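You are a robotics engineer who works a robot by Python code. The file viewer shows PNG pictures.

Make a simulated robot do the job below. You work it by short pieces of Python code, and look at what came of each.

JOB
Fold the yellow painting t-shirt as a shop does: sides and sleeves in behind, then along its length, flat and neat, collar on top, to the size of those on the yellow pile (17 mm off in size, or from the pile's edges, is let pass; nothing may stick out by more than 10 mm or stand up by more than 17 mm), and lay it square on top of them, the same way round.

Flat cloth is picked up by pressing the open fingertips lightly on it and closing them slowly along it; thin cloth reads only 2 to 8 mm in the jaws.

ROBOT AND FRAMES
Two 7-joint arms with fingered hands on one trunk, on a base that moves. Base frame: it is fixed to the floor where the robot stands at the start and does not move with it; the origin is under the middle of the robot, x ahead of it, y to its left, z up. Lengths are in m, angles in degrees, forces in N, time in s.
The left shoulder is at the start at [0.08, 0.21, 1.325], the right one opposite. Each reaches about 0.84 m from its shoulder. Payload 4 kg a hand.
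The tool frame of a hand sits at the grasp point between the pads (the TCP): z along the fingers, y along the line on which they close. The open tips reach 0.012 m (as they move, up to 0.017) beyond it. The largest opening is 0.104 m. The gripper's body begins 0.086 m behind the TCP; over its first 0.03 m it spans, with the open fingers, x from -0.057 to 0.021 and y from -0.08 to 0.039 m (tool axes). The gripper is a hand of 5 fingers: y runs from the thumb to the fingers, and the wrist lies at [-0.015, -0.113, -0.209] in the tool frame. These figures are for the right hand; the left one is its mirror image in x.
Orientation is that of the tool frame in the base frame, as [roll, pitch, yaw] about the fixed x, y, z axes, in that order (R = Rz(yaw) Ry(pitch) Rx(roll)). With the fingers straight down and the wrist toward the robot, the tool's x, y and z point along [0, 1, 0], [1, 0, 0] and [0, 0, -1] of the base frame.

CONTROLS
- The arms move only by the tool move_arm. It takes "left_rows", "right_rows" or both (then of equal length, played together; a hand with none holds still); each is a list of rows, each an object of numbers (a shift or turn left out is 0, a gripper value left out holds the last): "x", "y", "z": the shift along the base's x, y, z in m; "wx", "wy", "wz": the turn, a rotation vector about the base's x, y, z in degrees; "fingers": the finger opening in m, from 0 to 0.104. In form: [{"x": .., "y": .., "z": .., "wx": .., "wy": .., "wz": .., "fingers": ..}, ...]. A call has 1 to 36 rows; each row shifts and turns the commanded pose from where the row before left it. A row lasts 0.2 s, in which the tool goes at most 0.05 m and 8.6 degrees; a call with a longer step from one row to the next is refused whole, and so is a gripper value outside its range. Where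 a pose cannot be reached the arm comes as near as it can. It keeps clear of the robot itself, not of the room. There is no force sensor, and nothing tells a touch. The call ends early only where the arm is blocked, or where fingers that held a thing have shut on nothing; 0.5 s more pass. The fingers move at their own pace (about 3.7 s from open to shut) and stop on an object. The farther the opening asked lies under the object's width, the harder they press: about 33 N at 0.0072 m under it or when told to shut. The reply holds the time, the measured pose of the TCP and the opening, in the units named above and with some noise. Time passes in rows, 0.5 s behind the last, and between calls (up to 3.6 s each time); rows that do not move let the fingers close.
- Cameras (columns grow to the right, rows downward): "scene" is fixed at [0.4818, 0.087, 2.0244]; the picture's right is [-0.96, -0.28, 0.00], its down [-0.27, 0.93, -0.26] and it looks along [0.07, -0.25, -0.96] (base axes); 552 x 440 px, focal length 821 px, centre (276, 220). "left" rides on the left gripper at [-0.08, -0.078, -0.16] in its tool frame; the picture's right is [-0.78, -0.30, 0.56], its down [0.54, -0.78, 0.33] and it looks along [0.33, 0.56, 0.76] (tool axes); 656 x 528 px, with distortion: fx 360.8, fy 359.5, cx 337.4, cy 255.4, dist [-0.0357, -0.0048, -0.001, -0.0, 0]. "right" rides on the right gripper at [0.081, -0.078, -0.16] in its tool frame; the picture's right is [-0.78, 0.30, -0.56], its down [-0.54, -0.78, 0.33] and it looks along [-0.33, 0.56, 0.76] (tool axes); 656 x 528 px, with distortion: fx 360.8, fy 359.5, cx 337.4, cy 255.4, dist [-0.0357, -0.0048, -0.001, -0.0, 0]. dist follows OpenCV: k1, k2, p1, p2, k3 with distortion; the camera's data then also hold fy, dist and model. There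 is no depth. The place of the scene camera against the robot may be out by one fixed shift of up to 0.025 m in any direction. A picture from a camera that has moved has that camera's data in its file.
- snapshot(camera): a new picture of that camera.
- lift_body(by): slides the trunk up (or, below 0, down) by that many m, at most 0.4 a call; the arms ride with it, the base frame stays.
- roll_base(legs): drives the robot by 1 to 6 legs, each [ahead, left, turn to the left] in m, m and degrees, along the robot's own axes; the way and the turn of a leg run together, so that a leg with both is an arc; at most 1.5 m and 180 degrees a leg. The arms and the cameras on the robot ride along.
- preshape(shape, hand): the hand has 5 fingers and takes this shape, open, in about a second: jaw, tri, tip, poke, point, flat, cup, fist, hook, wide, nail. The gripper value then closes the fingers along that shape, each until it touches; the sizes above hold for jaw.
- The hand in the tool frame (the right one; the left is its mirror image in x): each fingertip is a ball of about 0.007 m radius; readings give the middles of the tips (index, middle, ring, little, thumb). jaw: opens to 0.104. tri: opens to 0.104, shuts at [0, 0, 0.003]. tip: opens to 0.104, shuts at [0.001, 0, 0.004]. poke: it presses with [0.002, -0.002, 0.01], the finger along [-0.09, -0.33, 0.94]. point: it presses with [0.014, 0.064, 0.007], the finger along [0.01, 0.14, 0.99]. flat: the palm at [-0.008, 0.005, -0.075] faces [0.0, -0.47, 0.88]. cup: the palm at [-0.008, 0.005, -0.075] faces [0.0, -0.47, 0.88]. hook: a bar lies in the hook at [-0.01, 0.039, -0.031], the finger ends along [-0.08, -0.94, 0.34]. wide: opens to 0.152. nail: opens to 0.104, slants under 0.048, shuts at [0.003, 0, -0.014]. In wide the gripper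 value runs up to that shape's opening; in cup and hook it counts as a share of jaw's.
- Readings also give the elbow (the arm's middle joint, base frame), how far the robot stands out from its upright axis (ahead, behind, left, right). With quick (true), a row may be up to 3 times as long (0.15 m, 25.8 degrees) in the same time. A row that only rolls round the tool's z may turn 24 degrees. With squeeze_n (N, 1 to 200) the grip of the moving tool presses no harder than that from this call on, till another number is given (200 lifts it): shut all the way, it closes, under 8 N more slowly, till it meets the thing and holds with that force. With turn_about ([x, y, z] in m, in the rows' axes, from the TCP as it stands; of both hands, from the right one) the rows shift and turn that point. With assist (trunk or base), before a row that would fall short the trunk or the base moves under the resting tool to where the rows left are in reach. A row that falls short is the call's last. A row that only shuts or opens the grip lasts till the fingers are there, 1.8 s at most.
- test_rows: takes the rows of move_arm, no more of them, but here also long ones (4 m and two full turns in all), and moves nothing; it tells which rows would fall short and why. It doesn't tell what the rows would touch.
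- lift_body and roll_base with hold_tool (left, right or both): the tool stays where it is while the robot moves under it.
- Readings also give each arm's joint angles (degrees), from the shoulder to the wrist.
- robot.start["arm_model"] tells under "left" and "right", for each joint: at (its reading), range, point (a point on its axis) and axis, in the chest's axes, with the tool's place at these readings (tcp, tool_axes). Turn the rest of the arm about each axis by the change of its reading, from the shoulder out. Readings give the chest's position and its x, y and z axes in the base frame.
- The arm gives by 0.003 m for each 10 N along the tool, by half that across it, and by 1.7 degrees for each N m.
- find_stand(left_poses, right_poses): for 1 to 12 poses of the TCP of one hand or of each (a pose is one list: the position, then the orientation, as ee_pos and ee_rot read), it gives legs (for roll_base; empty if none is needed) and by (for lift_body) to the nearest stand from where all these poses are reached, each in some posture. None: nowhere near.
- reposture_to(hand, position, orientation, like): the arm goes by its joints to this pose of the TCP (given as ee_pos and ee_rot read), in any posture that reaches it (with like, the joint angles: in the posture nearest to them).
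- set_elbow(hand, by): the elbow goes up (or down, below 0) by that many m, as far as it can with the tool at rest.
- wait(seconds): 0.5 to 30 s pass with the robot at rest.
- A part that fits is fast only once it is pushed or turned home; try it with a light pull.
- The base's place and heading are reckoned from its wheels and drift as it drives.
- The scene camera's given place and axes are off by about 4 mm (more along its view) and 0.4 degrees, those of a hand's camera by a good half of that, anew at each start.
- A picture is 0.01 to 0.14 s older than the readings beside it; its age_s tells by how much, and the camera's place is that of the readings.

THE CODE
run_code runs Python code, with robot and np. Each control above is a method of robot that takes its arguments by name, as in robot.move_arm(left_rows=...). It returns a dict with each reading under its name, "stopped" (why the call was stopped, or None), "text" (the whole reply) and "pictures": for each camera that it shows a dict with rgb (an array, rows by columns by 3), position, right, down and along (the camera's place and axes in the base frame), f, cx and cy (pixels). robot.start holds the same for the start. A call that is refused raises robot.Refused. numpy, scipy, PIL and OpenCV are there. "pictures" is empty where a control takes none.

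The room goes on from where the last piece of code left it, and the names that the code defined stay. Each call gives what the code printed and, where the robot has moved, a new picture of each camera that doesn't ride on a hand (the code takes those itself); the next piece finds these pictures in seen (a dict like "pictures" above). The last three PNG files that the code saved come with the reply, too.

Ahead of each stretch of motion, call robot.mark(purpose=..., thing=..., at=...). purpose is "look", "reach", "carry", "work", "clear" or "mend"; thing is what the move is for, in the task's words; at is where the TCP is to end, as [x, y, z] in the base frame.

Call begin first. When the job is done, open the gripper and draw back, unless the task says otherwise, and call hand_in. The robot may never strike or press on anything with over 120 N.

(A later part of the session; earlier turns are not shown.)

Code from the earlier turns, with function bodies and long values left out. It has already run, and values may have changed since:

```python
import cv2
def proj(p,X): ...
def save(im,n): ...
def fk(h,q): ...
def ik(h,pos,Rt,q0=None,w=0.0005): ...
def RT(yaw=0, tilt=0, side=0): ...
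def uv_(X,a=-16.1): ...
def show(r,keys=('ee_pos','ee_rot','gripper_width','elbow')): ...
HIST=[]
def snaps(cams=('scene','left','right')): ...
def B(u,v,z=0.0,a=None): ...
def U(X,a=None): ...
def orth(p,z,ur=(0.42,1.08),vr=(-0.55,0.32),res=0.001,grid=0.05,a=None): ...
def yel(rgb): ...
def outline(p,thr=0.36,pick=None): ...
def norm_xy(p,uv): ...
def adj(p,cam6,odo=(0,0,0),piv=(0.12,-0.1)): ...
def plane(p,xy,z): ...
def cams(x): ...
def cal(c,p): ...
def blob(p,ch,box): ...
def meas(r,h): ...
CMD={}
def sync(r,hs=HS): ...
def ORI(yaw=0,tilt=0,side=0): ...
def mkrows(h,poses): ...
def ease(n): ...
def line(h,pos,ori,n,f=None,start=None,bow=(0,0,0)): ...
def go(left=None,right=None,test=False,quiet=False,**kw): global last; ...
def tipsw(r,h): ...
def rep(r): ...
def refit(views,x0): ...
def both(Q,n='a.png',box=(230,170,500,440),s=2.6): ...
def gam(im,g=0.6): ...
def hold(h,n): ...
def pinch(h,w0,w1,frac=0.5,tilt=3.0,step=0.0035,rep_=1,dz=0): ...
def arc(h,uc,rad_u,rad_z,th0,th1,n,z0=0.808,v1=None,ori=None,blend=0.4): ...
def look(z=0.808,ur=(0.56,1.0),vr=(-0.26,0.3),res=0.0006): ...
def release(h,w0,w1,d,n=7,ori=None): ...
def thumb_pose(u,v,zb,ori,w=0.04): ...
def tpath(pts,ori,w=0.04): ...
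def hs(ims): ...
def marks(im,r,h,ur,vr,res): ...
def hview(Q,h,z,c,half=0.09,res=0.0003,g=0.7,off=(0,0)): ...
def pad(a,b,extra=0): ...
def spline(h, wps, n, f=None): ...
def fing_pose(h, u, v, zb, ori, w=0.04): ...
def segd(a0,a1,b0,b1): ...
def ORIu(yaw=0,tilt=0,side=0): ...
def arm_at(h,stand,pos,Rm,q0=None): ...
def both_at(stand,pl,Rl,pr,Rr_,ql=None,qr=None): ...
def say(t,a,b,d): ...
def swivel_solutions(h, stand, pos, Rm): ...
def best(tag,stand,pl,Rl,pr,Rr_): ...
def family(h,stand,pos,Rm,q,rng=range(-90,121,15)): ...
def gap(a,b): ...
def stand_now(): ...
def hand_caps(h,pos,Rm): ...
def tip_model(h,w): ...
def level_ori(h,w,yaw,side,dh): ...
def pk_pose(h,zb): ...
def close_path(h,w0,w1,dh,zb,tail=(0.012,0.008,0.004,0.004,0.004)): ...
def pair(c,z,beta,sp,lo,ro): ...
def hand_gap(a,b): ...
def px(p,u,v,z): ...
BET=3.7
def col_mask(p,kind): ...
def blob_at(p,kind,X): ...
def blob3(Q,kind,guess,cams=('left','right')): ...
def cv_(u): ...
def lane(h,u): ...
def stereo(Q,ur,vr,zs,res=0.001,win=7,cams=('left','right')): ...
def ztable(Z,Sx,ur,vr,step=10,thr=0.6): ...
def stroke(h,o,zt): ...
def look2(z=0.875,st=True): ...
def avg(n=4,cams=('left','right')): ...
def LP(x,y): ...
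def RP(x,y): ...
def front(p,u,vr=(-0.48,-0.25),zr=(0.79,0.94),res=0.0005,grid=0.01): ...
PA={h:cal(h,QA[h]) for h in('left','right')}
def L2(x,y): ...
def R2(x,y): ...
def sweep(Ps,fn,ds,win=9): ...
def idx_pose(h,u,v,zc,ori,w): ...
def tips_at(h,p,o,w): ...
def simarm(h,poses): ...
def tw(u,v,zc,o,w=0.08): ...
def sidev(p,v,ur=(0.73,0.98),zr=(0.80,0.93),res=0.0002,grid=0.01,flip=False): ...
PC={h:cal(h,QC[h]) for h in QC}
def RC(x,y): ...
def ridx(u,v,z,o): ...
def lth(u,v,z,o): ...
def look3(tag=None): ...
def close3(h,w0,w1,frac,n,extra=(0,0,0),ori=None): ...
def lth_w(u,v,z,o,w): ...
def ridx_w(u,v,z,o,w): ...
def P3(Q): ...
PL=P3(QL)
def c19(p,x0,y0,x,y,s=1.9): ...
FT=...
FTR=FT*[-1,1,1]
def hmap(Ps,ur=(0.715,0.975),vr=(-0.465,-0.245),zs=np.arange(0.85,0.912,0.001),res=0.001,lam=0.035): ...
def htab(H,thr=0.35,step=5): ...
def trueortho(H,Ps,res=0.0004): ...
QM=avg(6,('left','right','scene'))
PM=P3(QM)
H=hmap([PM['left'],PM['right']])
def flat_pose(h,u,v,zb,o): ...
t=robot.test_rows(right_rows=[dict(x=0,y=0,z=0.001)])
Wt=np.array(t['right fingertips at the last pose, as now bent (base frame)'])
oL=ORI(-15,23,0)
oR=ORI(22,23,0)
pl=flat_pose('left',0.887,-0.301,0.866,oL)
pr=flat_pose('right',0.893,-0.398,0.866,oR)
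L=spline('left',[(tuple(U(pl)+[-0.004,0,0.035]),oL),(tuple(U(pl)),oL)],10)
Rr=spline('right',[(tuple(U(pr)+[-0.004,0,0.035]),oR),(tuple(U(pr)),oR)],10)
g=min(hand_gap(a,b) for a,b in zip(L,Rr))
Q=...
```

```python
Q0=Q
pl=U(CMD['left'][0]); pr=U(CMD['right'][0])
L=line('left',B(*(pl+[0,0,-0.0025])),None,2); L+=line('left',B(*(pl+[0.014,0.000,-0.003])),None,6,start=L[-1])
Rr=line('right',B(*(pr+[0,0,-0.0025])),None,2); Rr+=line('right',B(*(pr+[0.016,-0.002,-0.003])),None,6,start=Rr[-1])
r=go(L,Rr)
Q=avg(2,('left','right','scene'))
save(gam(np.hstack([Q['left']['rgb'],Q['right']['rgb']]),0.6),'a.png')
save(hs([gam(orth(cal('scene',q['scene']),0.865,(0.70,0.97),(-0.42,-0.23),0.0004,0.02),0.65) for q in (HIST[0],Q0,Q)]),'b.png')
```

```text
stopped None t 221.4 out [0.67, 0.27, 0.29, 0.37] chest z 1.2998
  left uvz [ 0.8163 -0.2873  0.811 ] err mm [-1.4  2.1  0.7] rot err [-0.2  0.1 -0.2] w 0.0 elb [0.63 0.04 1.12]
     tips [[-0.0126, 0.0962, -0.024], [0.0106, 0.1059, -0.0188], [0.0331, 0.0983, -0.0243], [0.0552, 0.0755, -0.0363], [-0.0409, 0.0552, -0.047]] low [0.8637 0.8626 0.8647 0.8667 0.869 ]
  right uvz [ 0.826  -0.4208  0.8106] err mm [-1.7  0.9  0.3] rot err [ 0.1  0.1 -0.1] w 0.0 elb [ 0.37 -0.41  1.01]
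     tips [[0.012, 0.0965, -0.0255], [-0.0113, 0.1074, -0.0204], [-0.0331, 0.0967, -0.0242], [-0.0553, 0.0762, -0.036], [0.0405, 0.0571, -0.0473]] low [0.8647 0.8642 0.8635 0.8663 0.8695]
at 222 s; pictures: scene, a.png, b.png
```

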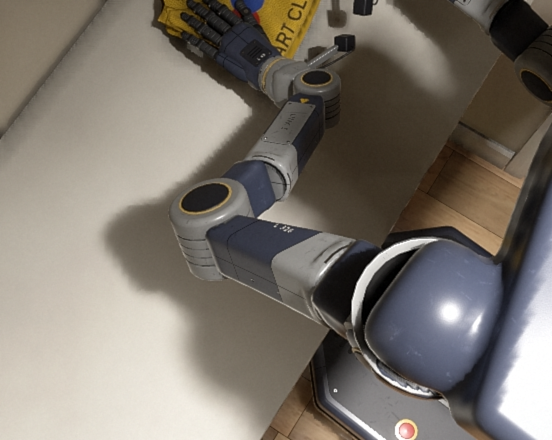

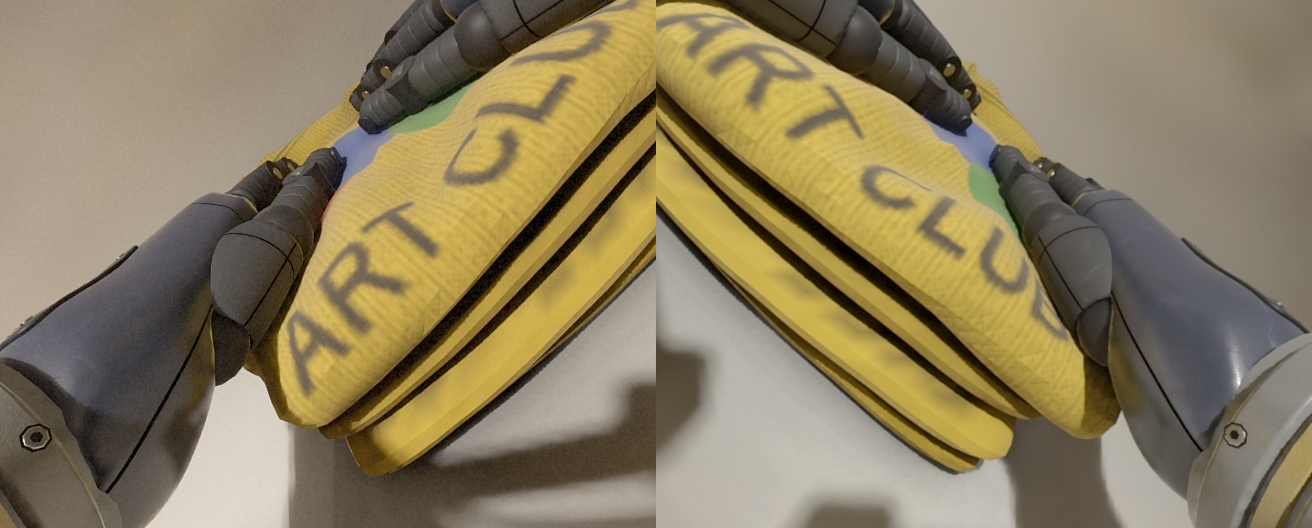

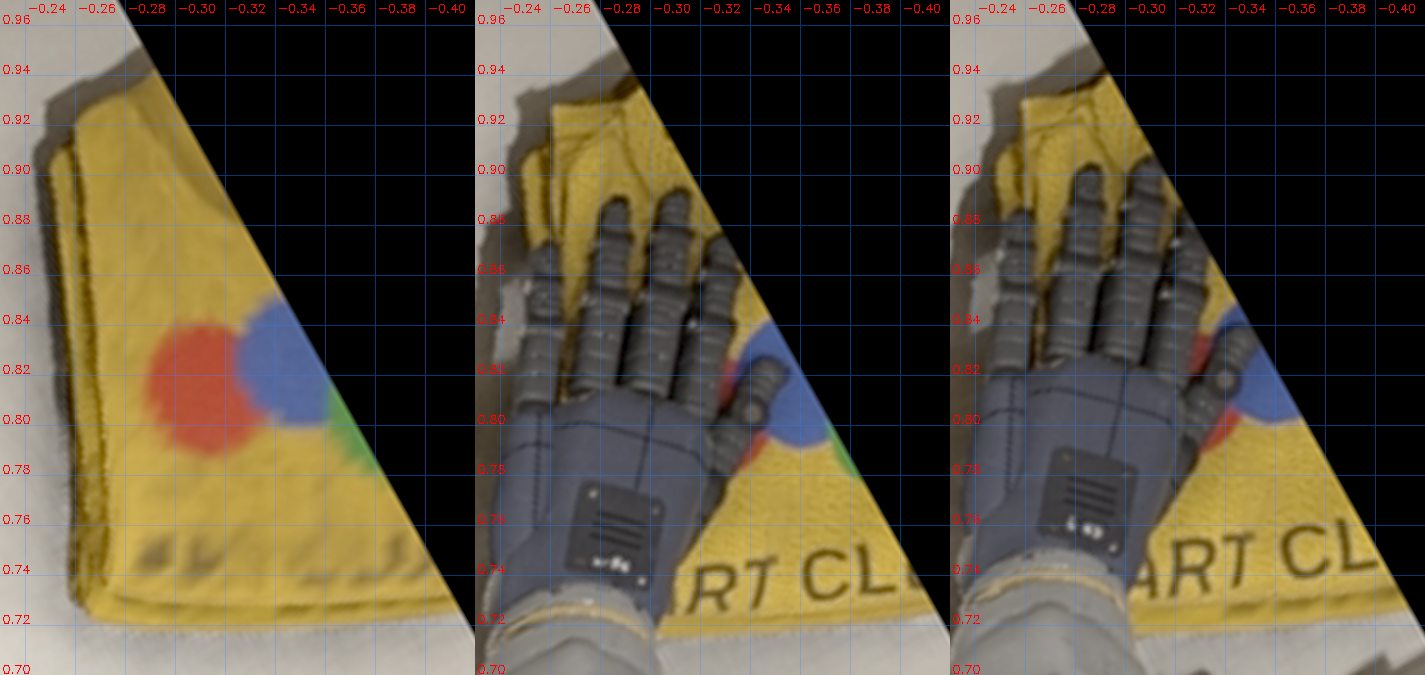

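```python
Q1=Q
oL=ORI(-15,21.5,0); oR=ORI(22,21.5,0)
a=flat_pose('left',0.901,-0.301,0.8595,oL); b=flat_pose('right',0.909,-0.400,0.8605,oR)
L=line('left',a,oL,2); L+=line('left',a+B(0.008,0,0),None,4,start=L[-1])
Rr=line('right',b,oR,2); Rr+=line('right',b+B(0.008,-0.001,0),None,4,start=Rr[-1])
r=go(L,Rr)
Q=avg(2,('left','right','scene'))
save(gam(np.hstack([Q['left']['rgb'],Q['right']['rgb']]),0.6),'a.png')
save(hs([gam(orth(cal('scene',q['scene']),0.865,(0.70,0.97),(-0.42,-0.23),0.0004,0.02),0.65) for q in (HIST[0],Q1,Q)]),'b.png')
```

```text
stopped None t 226.9 out [0.68, 0.27, 0.29, 0.37] chest z 1.2998
  left uvz [ 0.823  -0.2871  0.8097] err mm [-1.2  2.   0.7] rot err [-0.1 -0.  -0.1] w 0.0 elb [0.63 0.03 1.12]
     tips [[-0.0126, 0.0962, -0.024], [0.0111, 0.1055, -0.0196], [0.0331, 0.0983, -0.0243], [0.0552, 0.0755, -0.0363], [-0.0409, 0.0552, -0.047]] low [0.8605 0.8597 0.8614 0.8641 0.8668]
  right uvz [ 0.8327 -0.4225  0.8105] err mm [-1.6  0.8  0.5] rot err [ 0.1 -0.1 -0.1] w 0.0959 elb [ 0.38 -0.42  1.01]
     tips [[0.0117, 0.0989, -0.0293], [-0.0113, 0.1074, -0.0204], [-0.0322, 0.0967, -0.025], [-0.0553, 0.0762, -0.036], [0.0405, 0.0571, -0.0473]] low [0.8672 0.862  0.8623 0.8649 0.8686]
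at 227 s; pictures: scene, a.png, b.png
```

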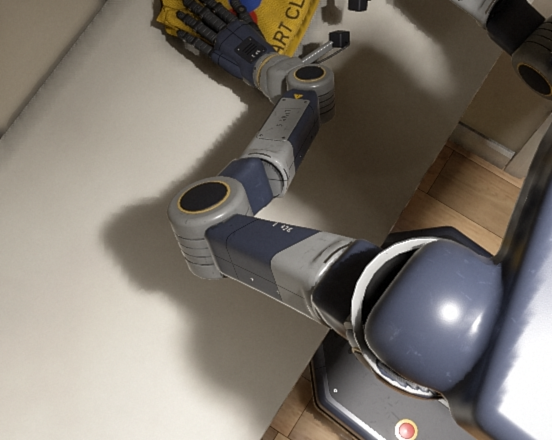

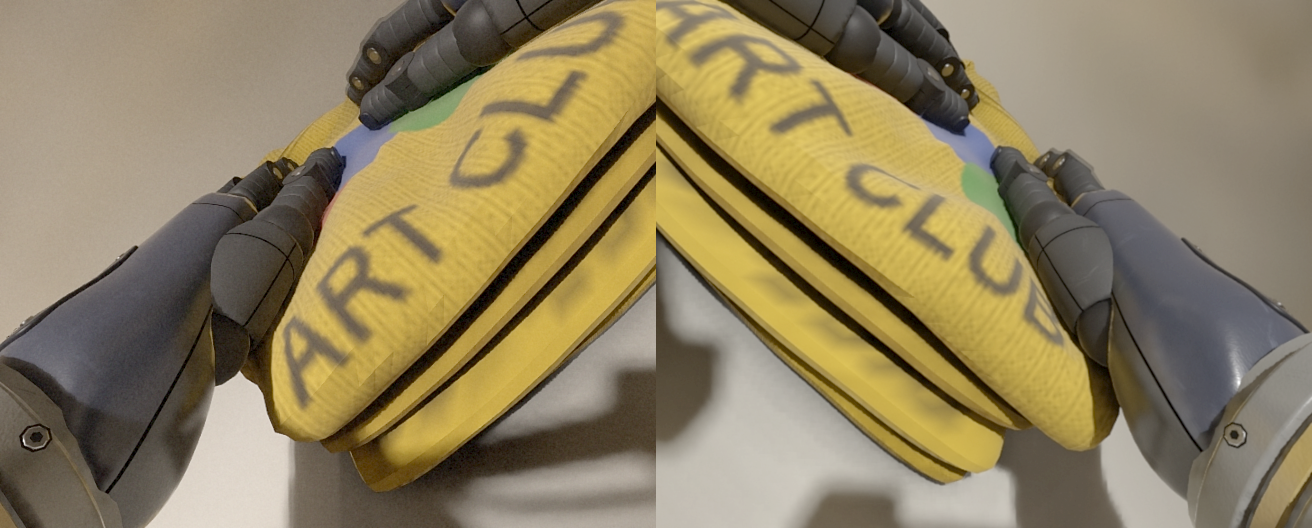

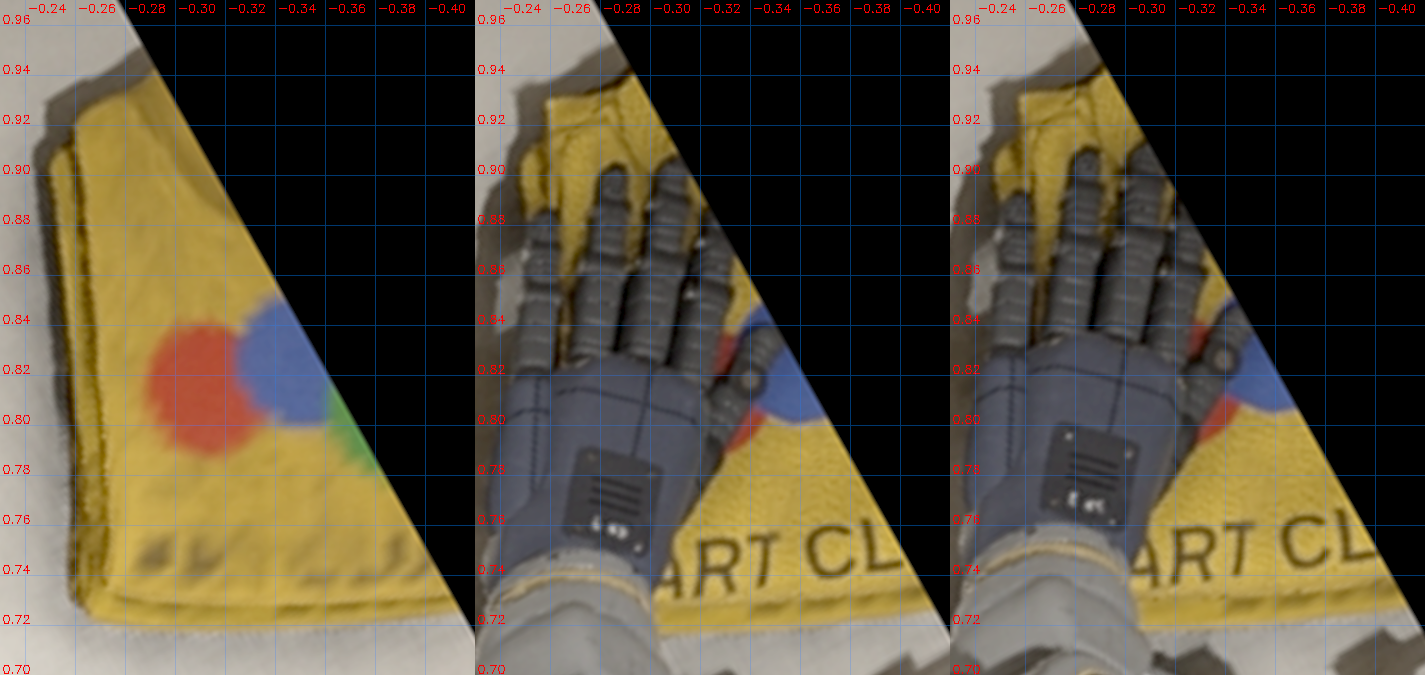

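```python
oL2=ORI(-16,20,0); oR2=ORI(23,20,0)
pl=U(CMD['left'][0]); pr=U(CMD['right'][0])
L=spline('left',[(tuple(pl+[-0.006,0,0.05]),oL),((0.765,-0.293,0.915),oL2)],9); Rr=spline('right',[(tuple(pr+[-0.006,0,0.05]),oR),((0.773,-0.428,0.915),oR2)],9)
print(min(hand_gap(a,b) for a,b in zip(L,Rr)),[U(a[0]).round(3).tolist() for a in L[:4]])
robot.mark(purpose="reach",thing="fold of the yellow t-shirt, to pat it flat",at=[float(x) for x in Rr[-1][0]])
r=go(L,Rr)
QN=avg(6,('left','right','scene')); PN=P3(QN)
save(gam(cv2.resize(np.hstack([QN['left']['rgb'][100:470,236:656],QN['right']['rgb'][100:470,15:435]]),None,fx=1.9,fy=1.9,interpolation=cv2.INTER_CUBIC),0.6),'b.png')
save(hs([gam(orth(PN[h],0.877,(0.70,1.0),(-0.48,-0.23),0.0005,0.02),0.65) for h in ('left','right','scene')]),'c.png')
H=hmap([PN['left'],PN['right']],zs=np.arange(0.858,0.912,0.001)); htab(H); save(trueortho(H,[PN['left'],PN['right']]),'a.png')
```

```text
0.019053643798878195 [[0.825, -0.289, 0.816], [0.826, -0.289, 0.825], [0.825, -0.289, 0.838], [0.822, -0.289, 0.852]]
stopped None t 229.5 out [0.62, 0.27, 0.31, 0.38] chest z 1.2997
  left uvz [ 0.7635 -0.2915  0.9155] err mm [-1.5  1.5  0.5] rot err [ 0.1 -0.  -0.2] w 0.0 elb [0.66 0.06 1.15]
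     tips [[-0.0126, 0.0962, -0.024], [0.0111, 0.1055, -0.0196], [0.0331, 0.0983, -0.0243], [0.0552, 0.0755, -0.0363], [-0.0409, 0.0552, -0.047]] low [0.9639 0.963  0.965  0.9685 0.9715]
  right uvz [ 0.7711 -0.4278  0.915 ] err mm [-1.9  0.2 -0. ] rot err [-0.3  0.   0.1] w 0.0959 elb [ 0.35 -0.39  1.  ]
     tips [[0.012, 0.0966, -0.0253], [-0.0109, 0.1058, -0.0201], [-0.0322, 0.0967, -0.025], [-0.0553, 0.0762, -0.036], [0.0398, 0.0571, -0.0474]] low [0.9646 0.963  0.9646 0.9681 0.9718]
  u \ v -249 -259 -269 -279 -289 -299 -309 -319 -329 -339 -349 -359 -369 -379 -389 -399 -409 -419 -429 -439 -449 -459
0.971      .  900  889    .  908  908  858  861  858  858  858  858  858  860  911  912  911  912    .    .    .    .
0.961      .    .  912    .  910  910  861  865  863  860  859  859  859  865  911  912  912  909  862  858    .    .
0.951    880    .  897    .  910  911  866  867  867  865  865  864  864  869  912  912  912  862  862  860  859    .
0.941    883  906  901    .  912  912  912  871  871  871  870  870  870  871  868  867  866  867  867  862  858  909
0.931    886  903  903  863  863    .  861  876  861  876  876  875  875  874  869  869  871  858  858  862  858  904
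0.921    860    .  858  864  866  867  866  867  864  865  881  880  881  876  869  869  865  861  861  865  858  858
0.911    863  866  862  863  865  868  867  867  867  866  867  867  867  868  869  870  872  874  869  868  858  858
0.901    866  869  865  866  866  866  865  868  865  866  865  865  867  870  870  862  859  858  858  859  860  860
0.891    869  872  873  869  869  868  868  870  866  867  866  867  871  871  872  863  861  862  866  863  863  864
0.881    871  872  874  872  871  871  871  871  870  869  868  861  873  872  874  866  861  859  868  866  866  866
0.871    873  874  875  875  872  873  874  873  873  871  872  870  867  868  869  868  863  864  868  869  868  868
0.861    875  875  876  878  871  872  876  876  876  874  874  876  870  871  875  872  865  866  868  870  869  872
0.851    874  874  877  879  872  872  874  875  876  872  872  874  873  874  876  865  867  868  871  871  869  877
0.841    875  876  876  880  874  874  872  872  873  873  874  876  873  874  868  870  870  870  873  873  871    .
0.831    873  873  873  879  877  876  876  871  871  871  874  874  875  875  871  872  872  873  877  875  874    .
0.821    872  872  872  878  878  879  880  873  871  874  874  874  874  878  877  874  873  876  877  877  876  874
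0.811    872  873  873  875  879  874  875  875  874  874  875  875  875  882  882  875  871  878  870  877  874  874
0.801    871  875  875  875  876  874  876  879  880  874  875  876  871  874  878  877  876  873  871  873  875  875
0.791    868  874  874  875  876  873  878  882  885  878  877  877  871  878  885  883  880  876  872  873  877  877
0.781    864  872  872  873  880  876  879  884  886  878  878  875  876  878  890  888  883  882  878  875  878  878
0.771    863  871  871  872  879  879  879  880  881  880  878  874  874  876  879  879  879  879  878  880  877  876
0.761    861  871  870  868  880  878  878  879  879  873  870  872  875  876  879  879  879  879  878  879  878  877
0.751    862  867  867  867  876  877  877  877  876  872  869  869  873  875  876  877  879  879  880  878  875  874
0.741    858  858  866  866  869  874  871  870  868  868  868  867  873  867  868  871  879  876  884  885    .    .
0.731    876  868  867    .    .  863  866  868  868  867  866  867  867  867  869  874  883  881  896  894    .    .
0.721    874  869  868  909    .  859  866  875  876  866  863  863  862  864  865  898  898  904  903  898    .  909
at 229 s; pictures: scene, b.png, c.png, a.png
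```

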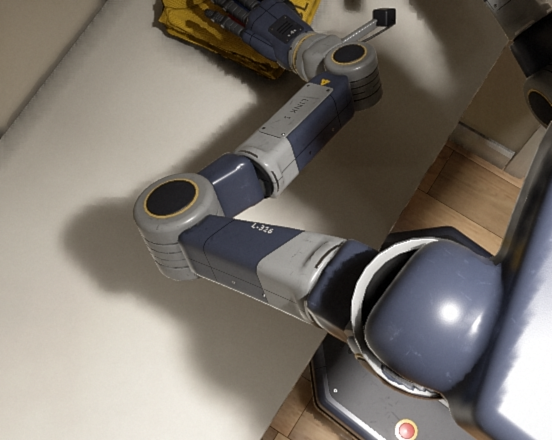

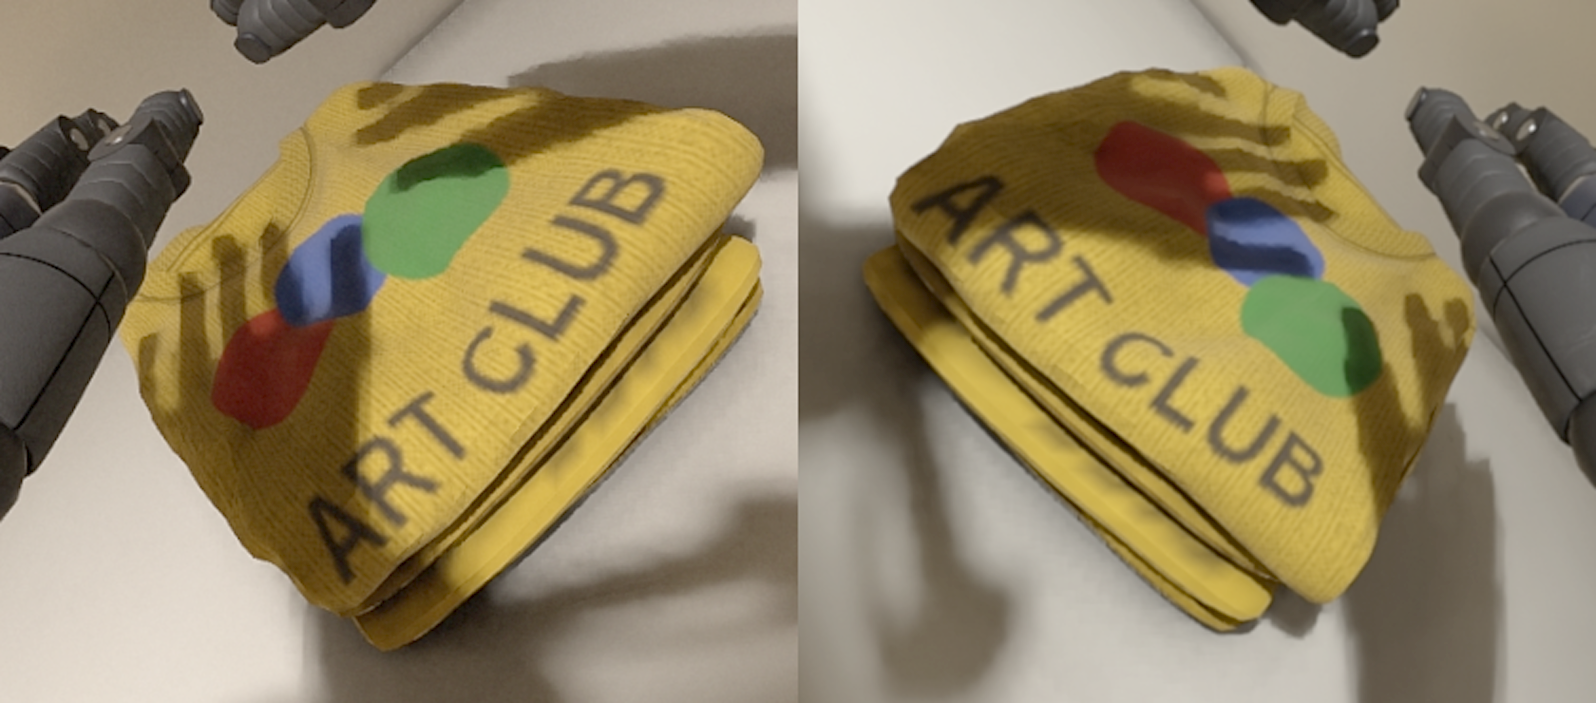

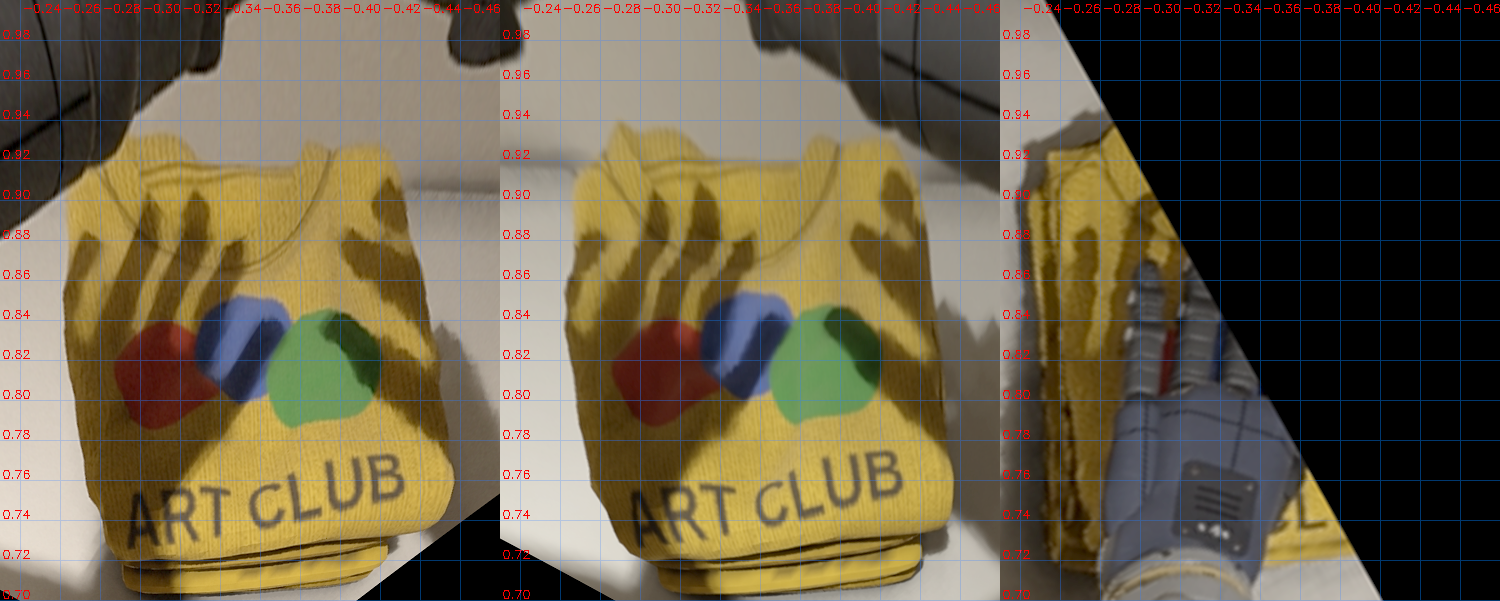

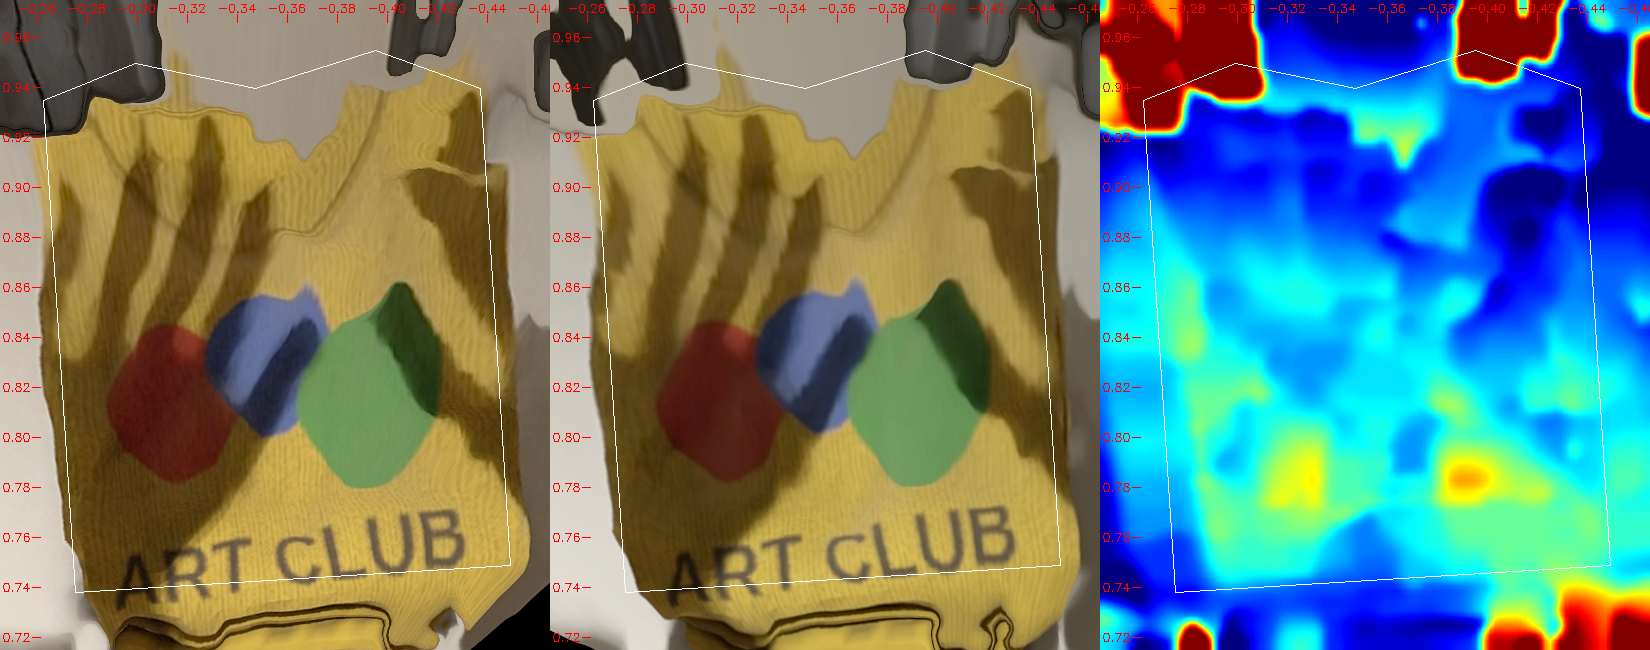

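```python
def pframe(p,z,ar=(-0.125,0.125),br=(-0.11,0.11),res=0.0004,grid=0.01):
    # view in the pile's own axes: a along its length, b to its left, about its centre
    c=np.array([0.846,-0.355]); be=np.radians(BET); A=np.arange(ar[1],ar[0],-res); Bq=np.arange(br[1],br[0],-res); Bm,Am=np.meshgrid(Bq,A)
    X=B((c[0]+Am*np.cos(be)-Bm*np.sin(be)).ravel(),(c[1]+Am*np.sin(be)+Bm*np.cos(be)).ravel(),np.full(Am.size,z)).T
    uv=proj(p,X).reshape(Am.shape+(2,)).astype(np.float32); im=gam(cv2.remap(p['rgb'],uv[...,0],uv[...,1],cv2.INTER_CUBIC),0.6).copy(); ov=im.copy()
    for x in np.arange(-12,13):
        r_=int(round((ar[1]-x*grid)/res)); cv2.line(ov,(0,r_),(im.shape[1],r_),(0,90,255),1); c_=int(round((br[1]-x*grid)/res)); cv2.line(ov,(c_,0),(c_,im.shape[0]),(0,90,255),1)
        for I in(im,ov): cv2.putText(I,'%d'%x,(2,r_-2),0,0.4,(255,0,0),1); cv2.putText(I,'%d'%x,(c_+2,12),0,0.4,(255,0,0),1)
    return cv2.addWeighted(im,0.8,ov,0.2,0)
save(np.vstack([np.hstack([pframe(p,0.847) for p in ps]) for ps in ((PA['left'],PA['right'],PC['right']),(cal('left',HIST[50]['left']),cal('left',HIST[52]['left']),cal('right',HIST[52]['right'])))]),'a.png')
save(np.vstack([np.hstack([pframe(p,z) for p in (PN['left'],PN['right'],PN['scene'])]) for z in (0.872,0.86)]),'b.png')
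print(U(PN['left']['position']),U(PN['right']['position']))
```

```text
[ 0.62290974 -0.33503605  1.03732351] [ 0.61815963 -0.40531155  1.04018043]
at 229 s; pictures: a.png, b.png
```

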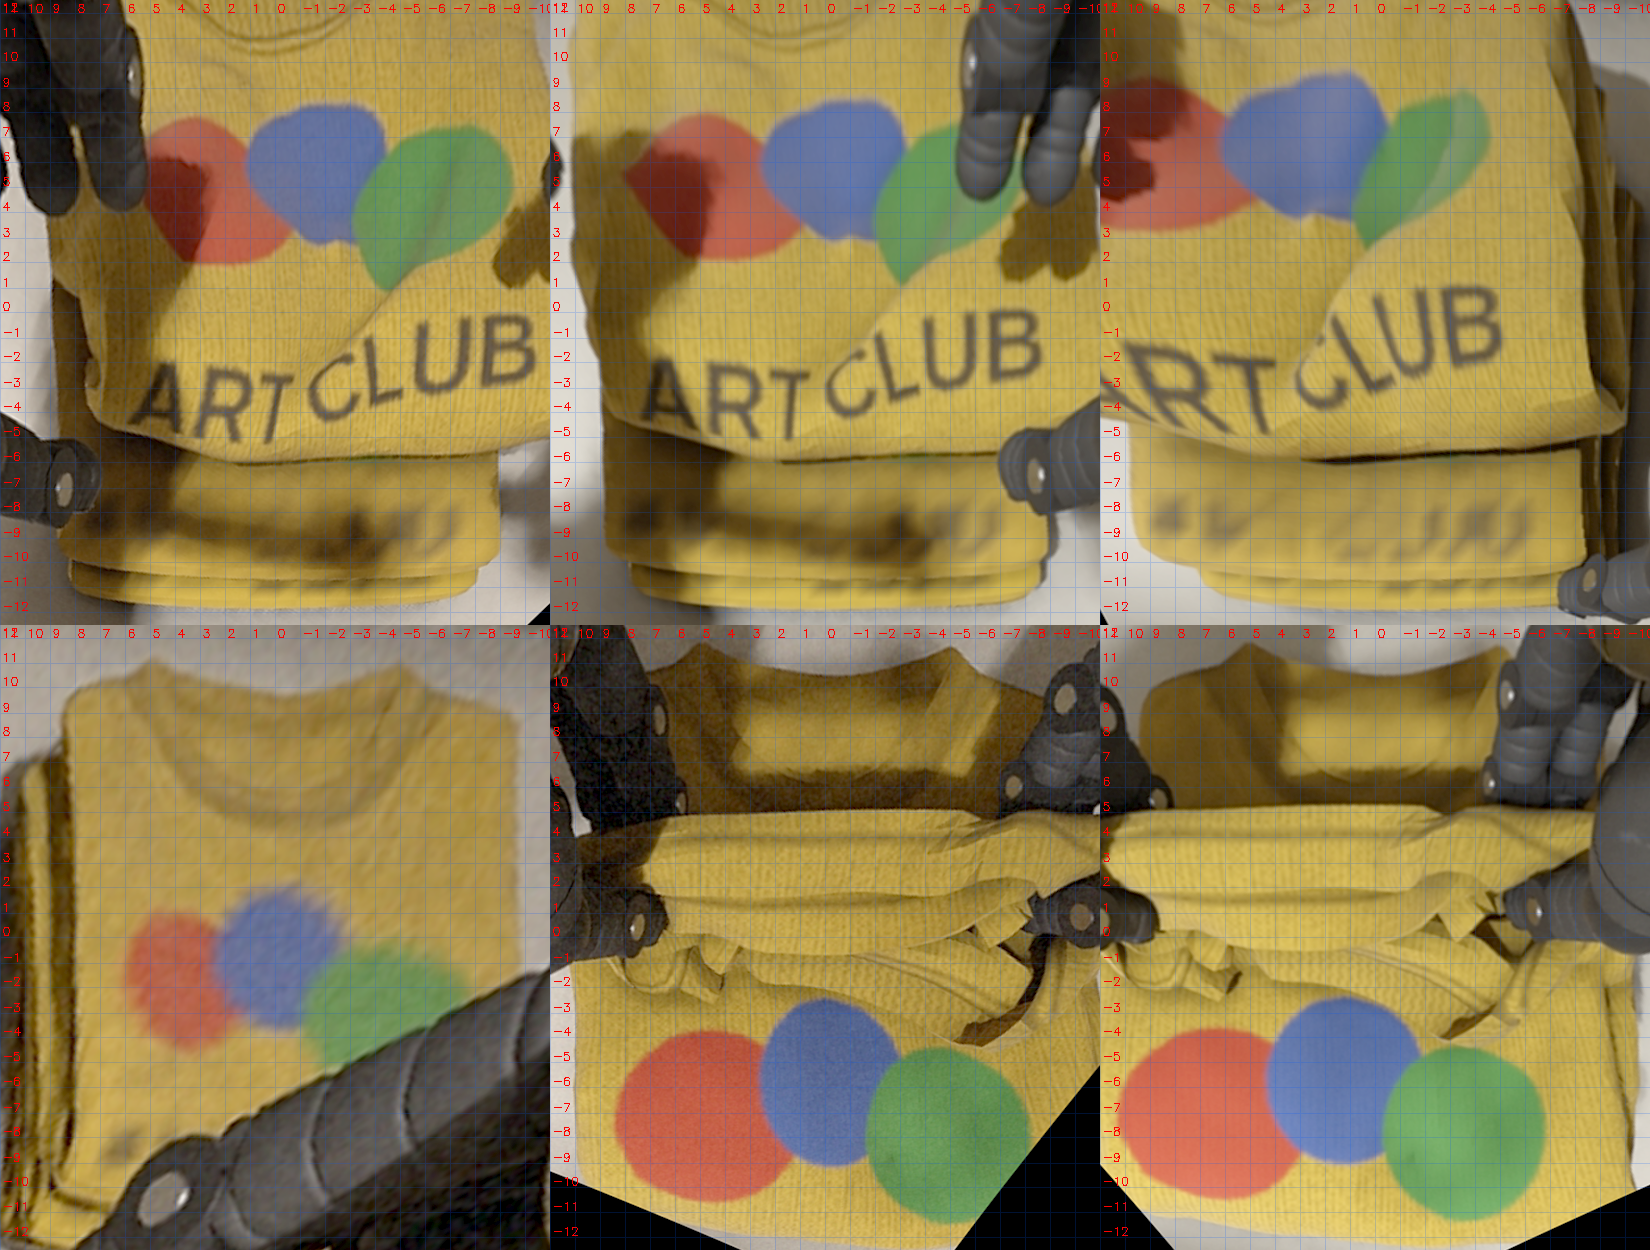

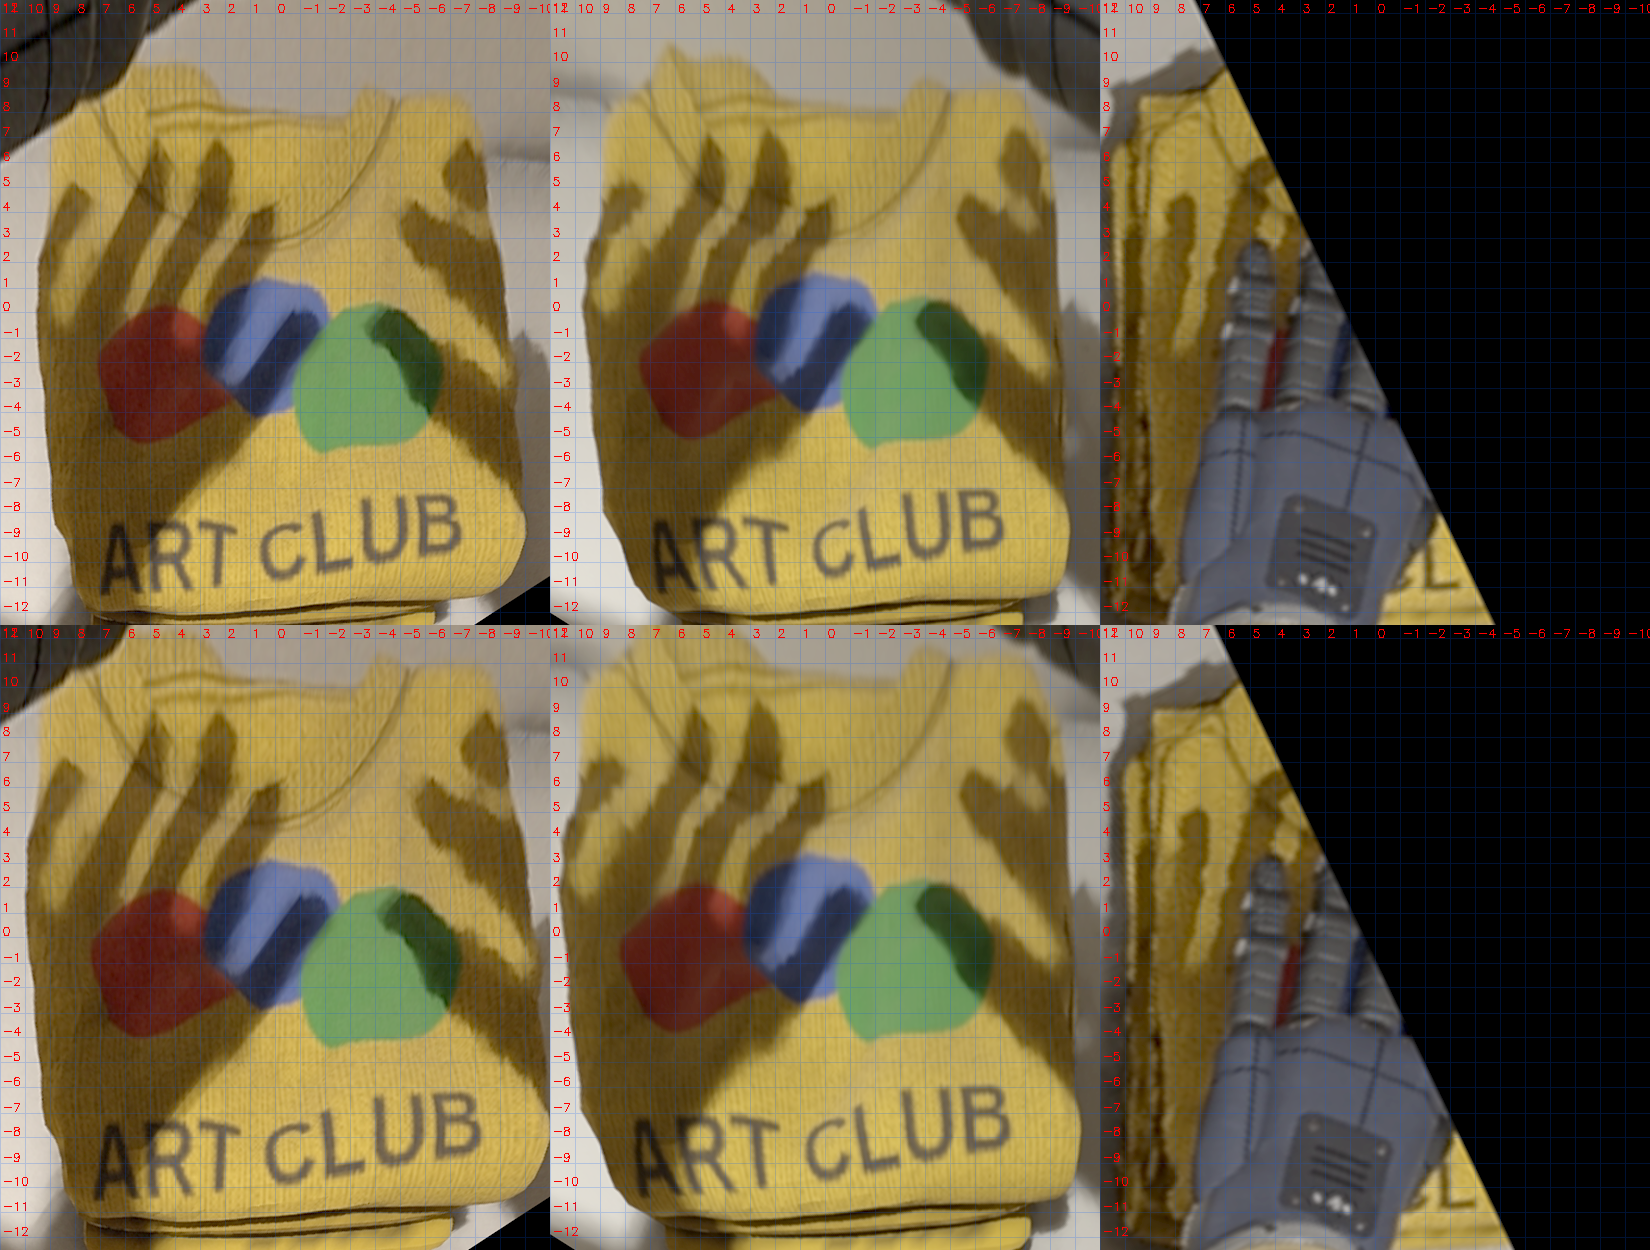

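```python
S0=cal('scene',HIST[0]['scene'])
ims=[pframe(S0,0.847,br=(0.06,0.12),res=0.00025),pframe(PN['scene'],0.858,br=(0.06,0.12),res=0.00025),pframe(PN['left'],0.872,br=(0.06,0.12),res=0.00025),pframe(PN['right'],0.872,br=(-0.12,-0.06),res=0.00025),pframe(PN['right'],0.858,br=(-0.12,-0.06),res=0.00025),pframe(PM['right'],0.858,br=(-0.12,-0.06),res=0.00025),pframe(PL['right'],0.858,br=(-0.12,-0.06),res=0.00025)]
save(np.hstack(ims),'a.png')
print(U(PL['right']['position']))
```

```text
[ 0.62144668 -0.54265481  1.02418027]
at 229 s; pictures: a.png
```

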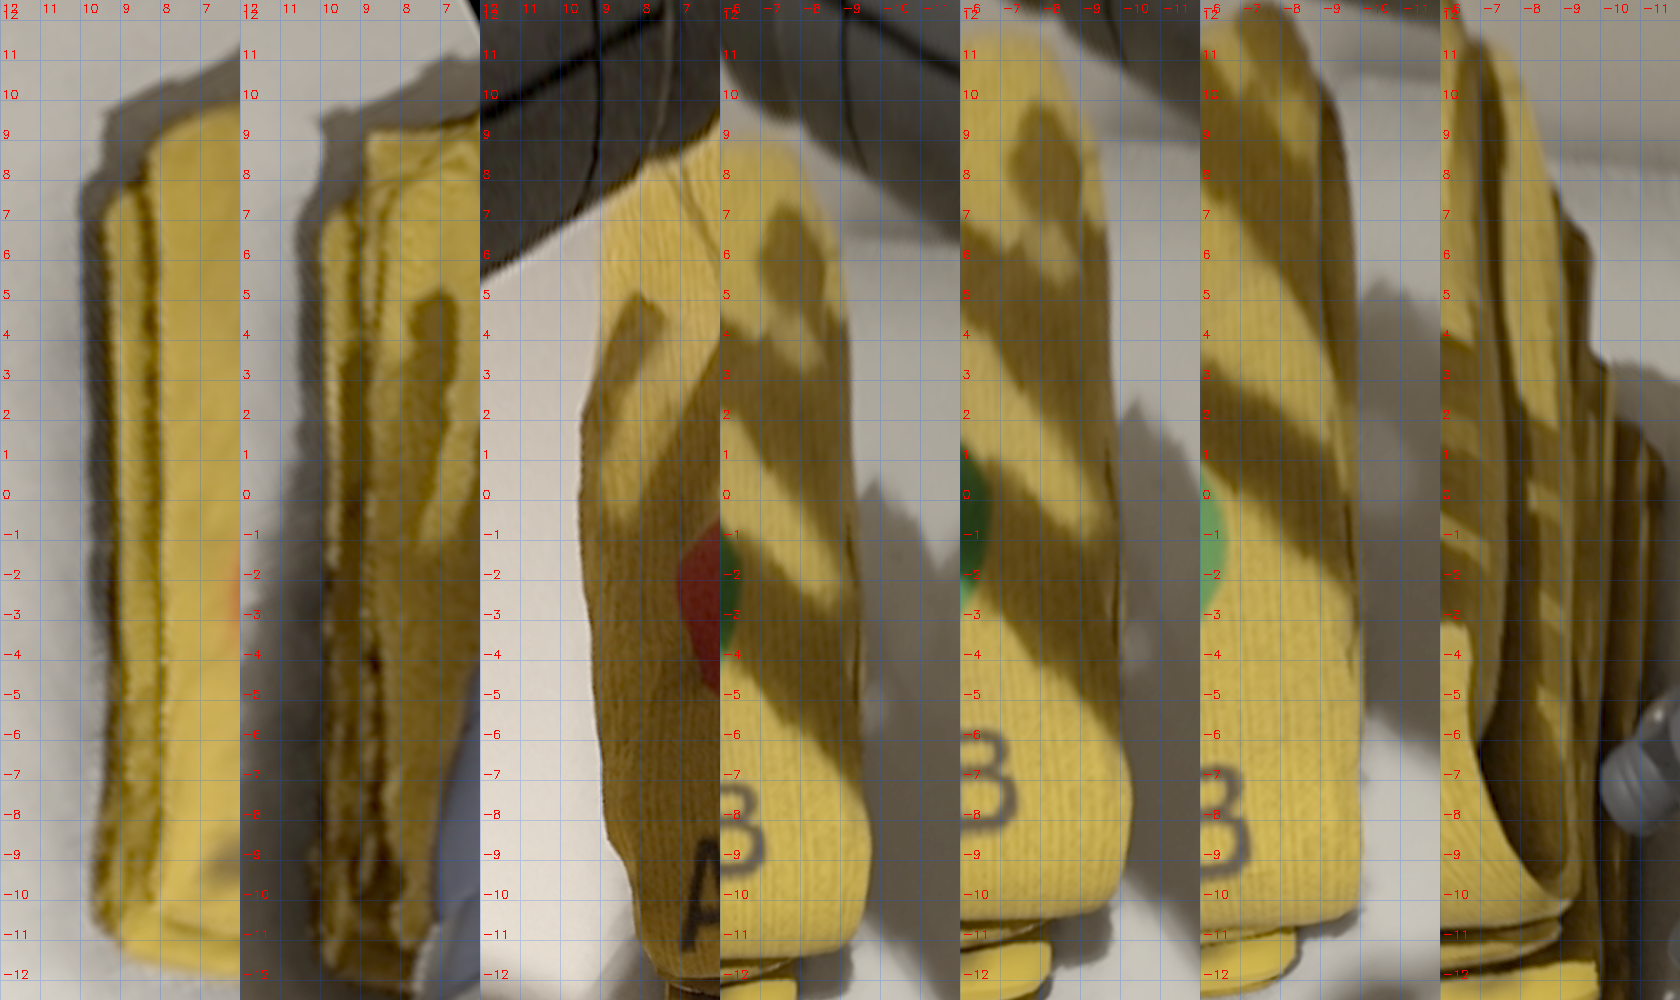

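```python
oL=ORI(BET-7,12,-15); oR=ORI(BET+7,12,15); w=0.05
pl=thumb_pose(0.900,-0.288,0.915,oL,w); pr=thumb_pose(0.906,-0.414,0.915,oR,w)
L=line('left',pl,oL,10,w,bow=(0,0,0.012)); Rr=line('right',pr,oR,10,w,bow=(0,0,0.012))
print(U(pl),U(pr),min(hand_gap(a,b) for a,b in zip(L,Rr)))
print(tips_at('left',pl,oL,w).round(3)); print(tips_at('left',*CMD['left'],0.104).round(3))
t=go(L,Rr,test=True)
if 'every row is in reach' in t['text']:
    robot.mark(purpose="reach",thing="shoulders of the yellow t-shirt",at=[float(x) for x in pr])
    robot.preshape(shape='jaw',hand='left'); last=robot.preshape(shape='jaw',hand='right')
    r=go(L,Rr)
    QO=avg(6,('left','right','scene')); PO=P3(QO)
    save(gam(cv2.resize(np.hstack([QO['left']['rgb'][180:528,256:656],QO['right']['rgb'][180:528,0:400]]),None,fx=2,fy=2,interpolation=cv2.INTER_CUBIC),0.6),'b.png')
    save(np.vstack([np.hstack([pframe(p,z,ar=(0.0,0.14),res=0.0003) for p in (PO['left'],PO['right'])]) for z in (0.868,0.855)]),'a.png')
    print(U(PO['left']['position']),U(PO['right']['position']))
```

```text
[ 0.93088734 -0.28900321  0.93152921] [ 0.93650088 -0.409027    0.93152921] 0.022640224839509754
[[ 0.962 -0.298  0.936]
 [ 0.964 -0.281  0.932]
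 [ 0.966 -0.264  0.931]
 [ 0.966 -0.246  0.94 ]
 [ 0.899 -0.288  0.922]]
[[ 0.818 -0.314  0.931]
 [ 0.823 -0.298  0.931]
 [ 0.827 -0.282  0.935]
 [ 0.828 -0.266  0.948]
 [ 0.712 -0.278  0.892]]
every row is in reach
left fingertips at the last pose, as now bent (base frame): [[0.922, -0.524, 0.978], [0.939, -0.507, 0.97], [0.938, -0.484, 0.967], [0.924, -0.454, 0.968], [0.872, -0.532, 0.999]]
right fingertips at the last pose, as now bent (base frame): [[0.905, -0.612, 0.978], [0.916, -0.633, 0.97], [0.906, -0.654, 0.967], [0.883, -0.678, 0.968], [0.861, -0.588, 0.998]]
stopped None t 233.9 out [0.74, 0.27, 0.32, 0.36] chest z 1.2997
  left uvz [ 0.9297 -0.2867  0.9324] err mm [-1.2  2.3  0.9] rot err [-0.2  0.2  0.1] w 0.0494 elb [0.67 0.06 1.18]
     tips [[-0.0055, 0.0316, 0.0034], [0.011, 0.0323, 0.0034], [0.0286, 0.032, 0.0013], [0.0438, 0.0337, -0.0123], [0.0008, -0.0319, 0.0028]] low [0.9301 0.926  0.9234 0.9327 0.916 ]
  right uvz [ 0.9349 -0.4078  0.9319] err mm [-1.6  1.3  0.4] rot err [-0.1  0.2  0.1] w 0.0497 elb [ 0.5  -0.47  1.07]
     tips [[0.0058, 0.0323, 0.0039], [-0.0114, 0.0322, 0.0039], [-0.0269, 0.0321, 0.0003], [-0.0427, 0.035, -0.0121], [0.0005, -0.033, 0.003]] low [0.9293 0.9249 0.9244 0.9327 0.9154]
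[ 0.81989245 -0.31730644  1.08546535] [ 0.81409091 -0.39480643  1.08961781]
at 234 s; pictures: scene, b.png, a.png
```

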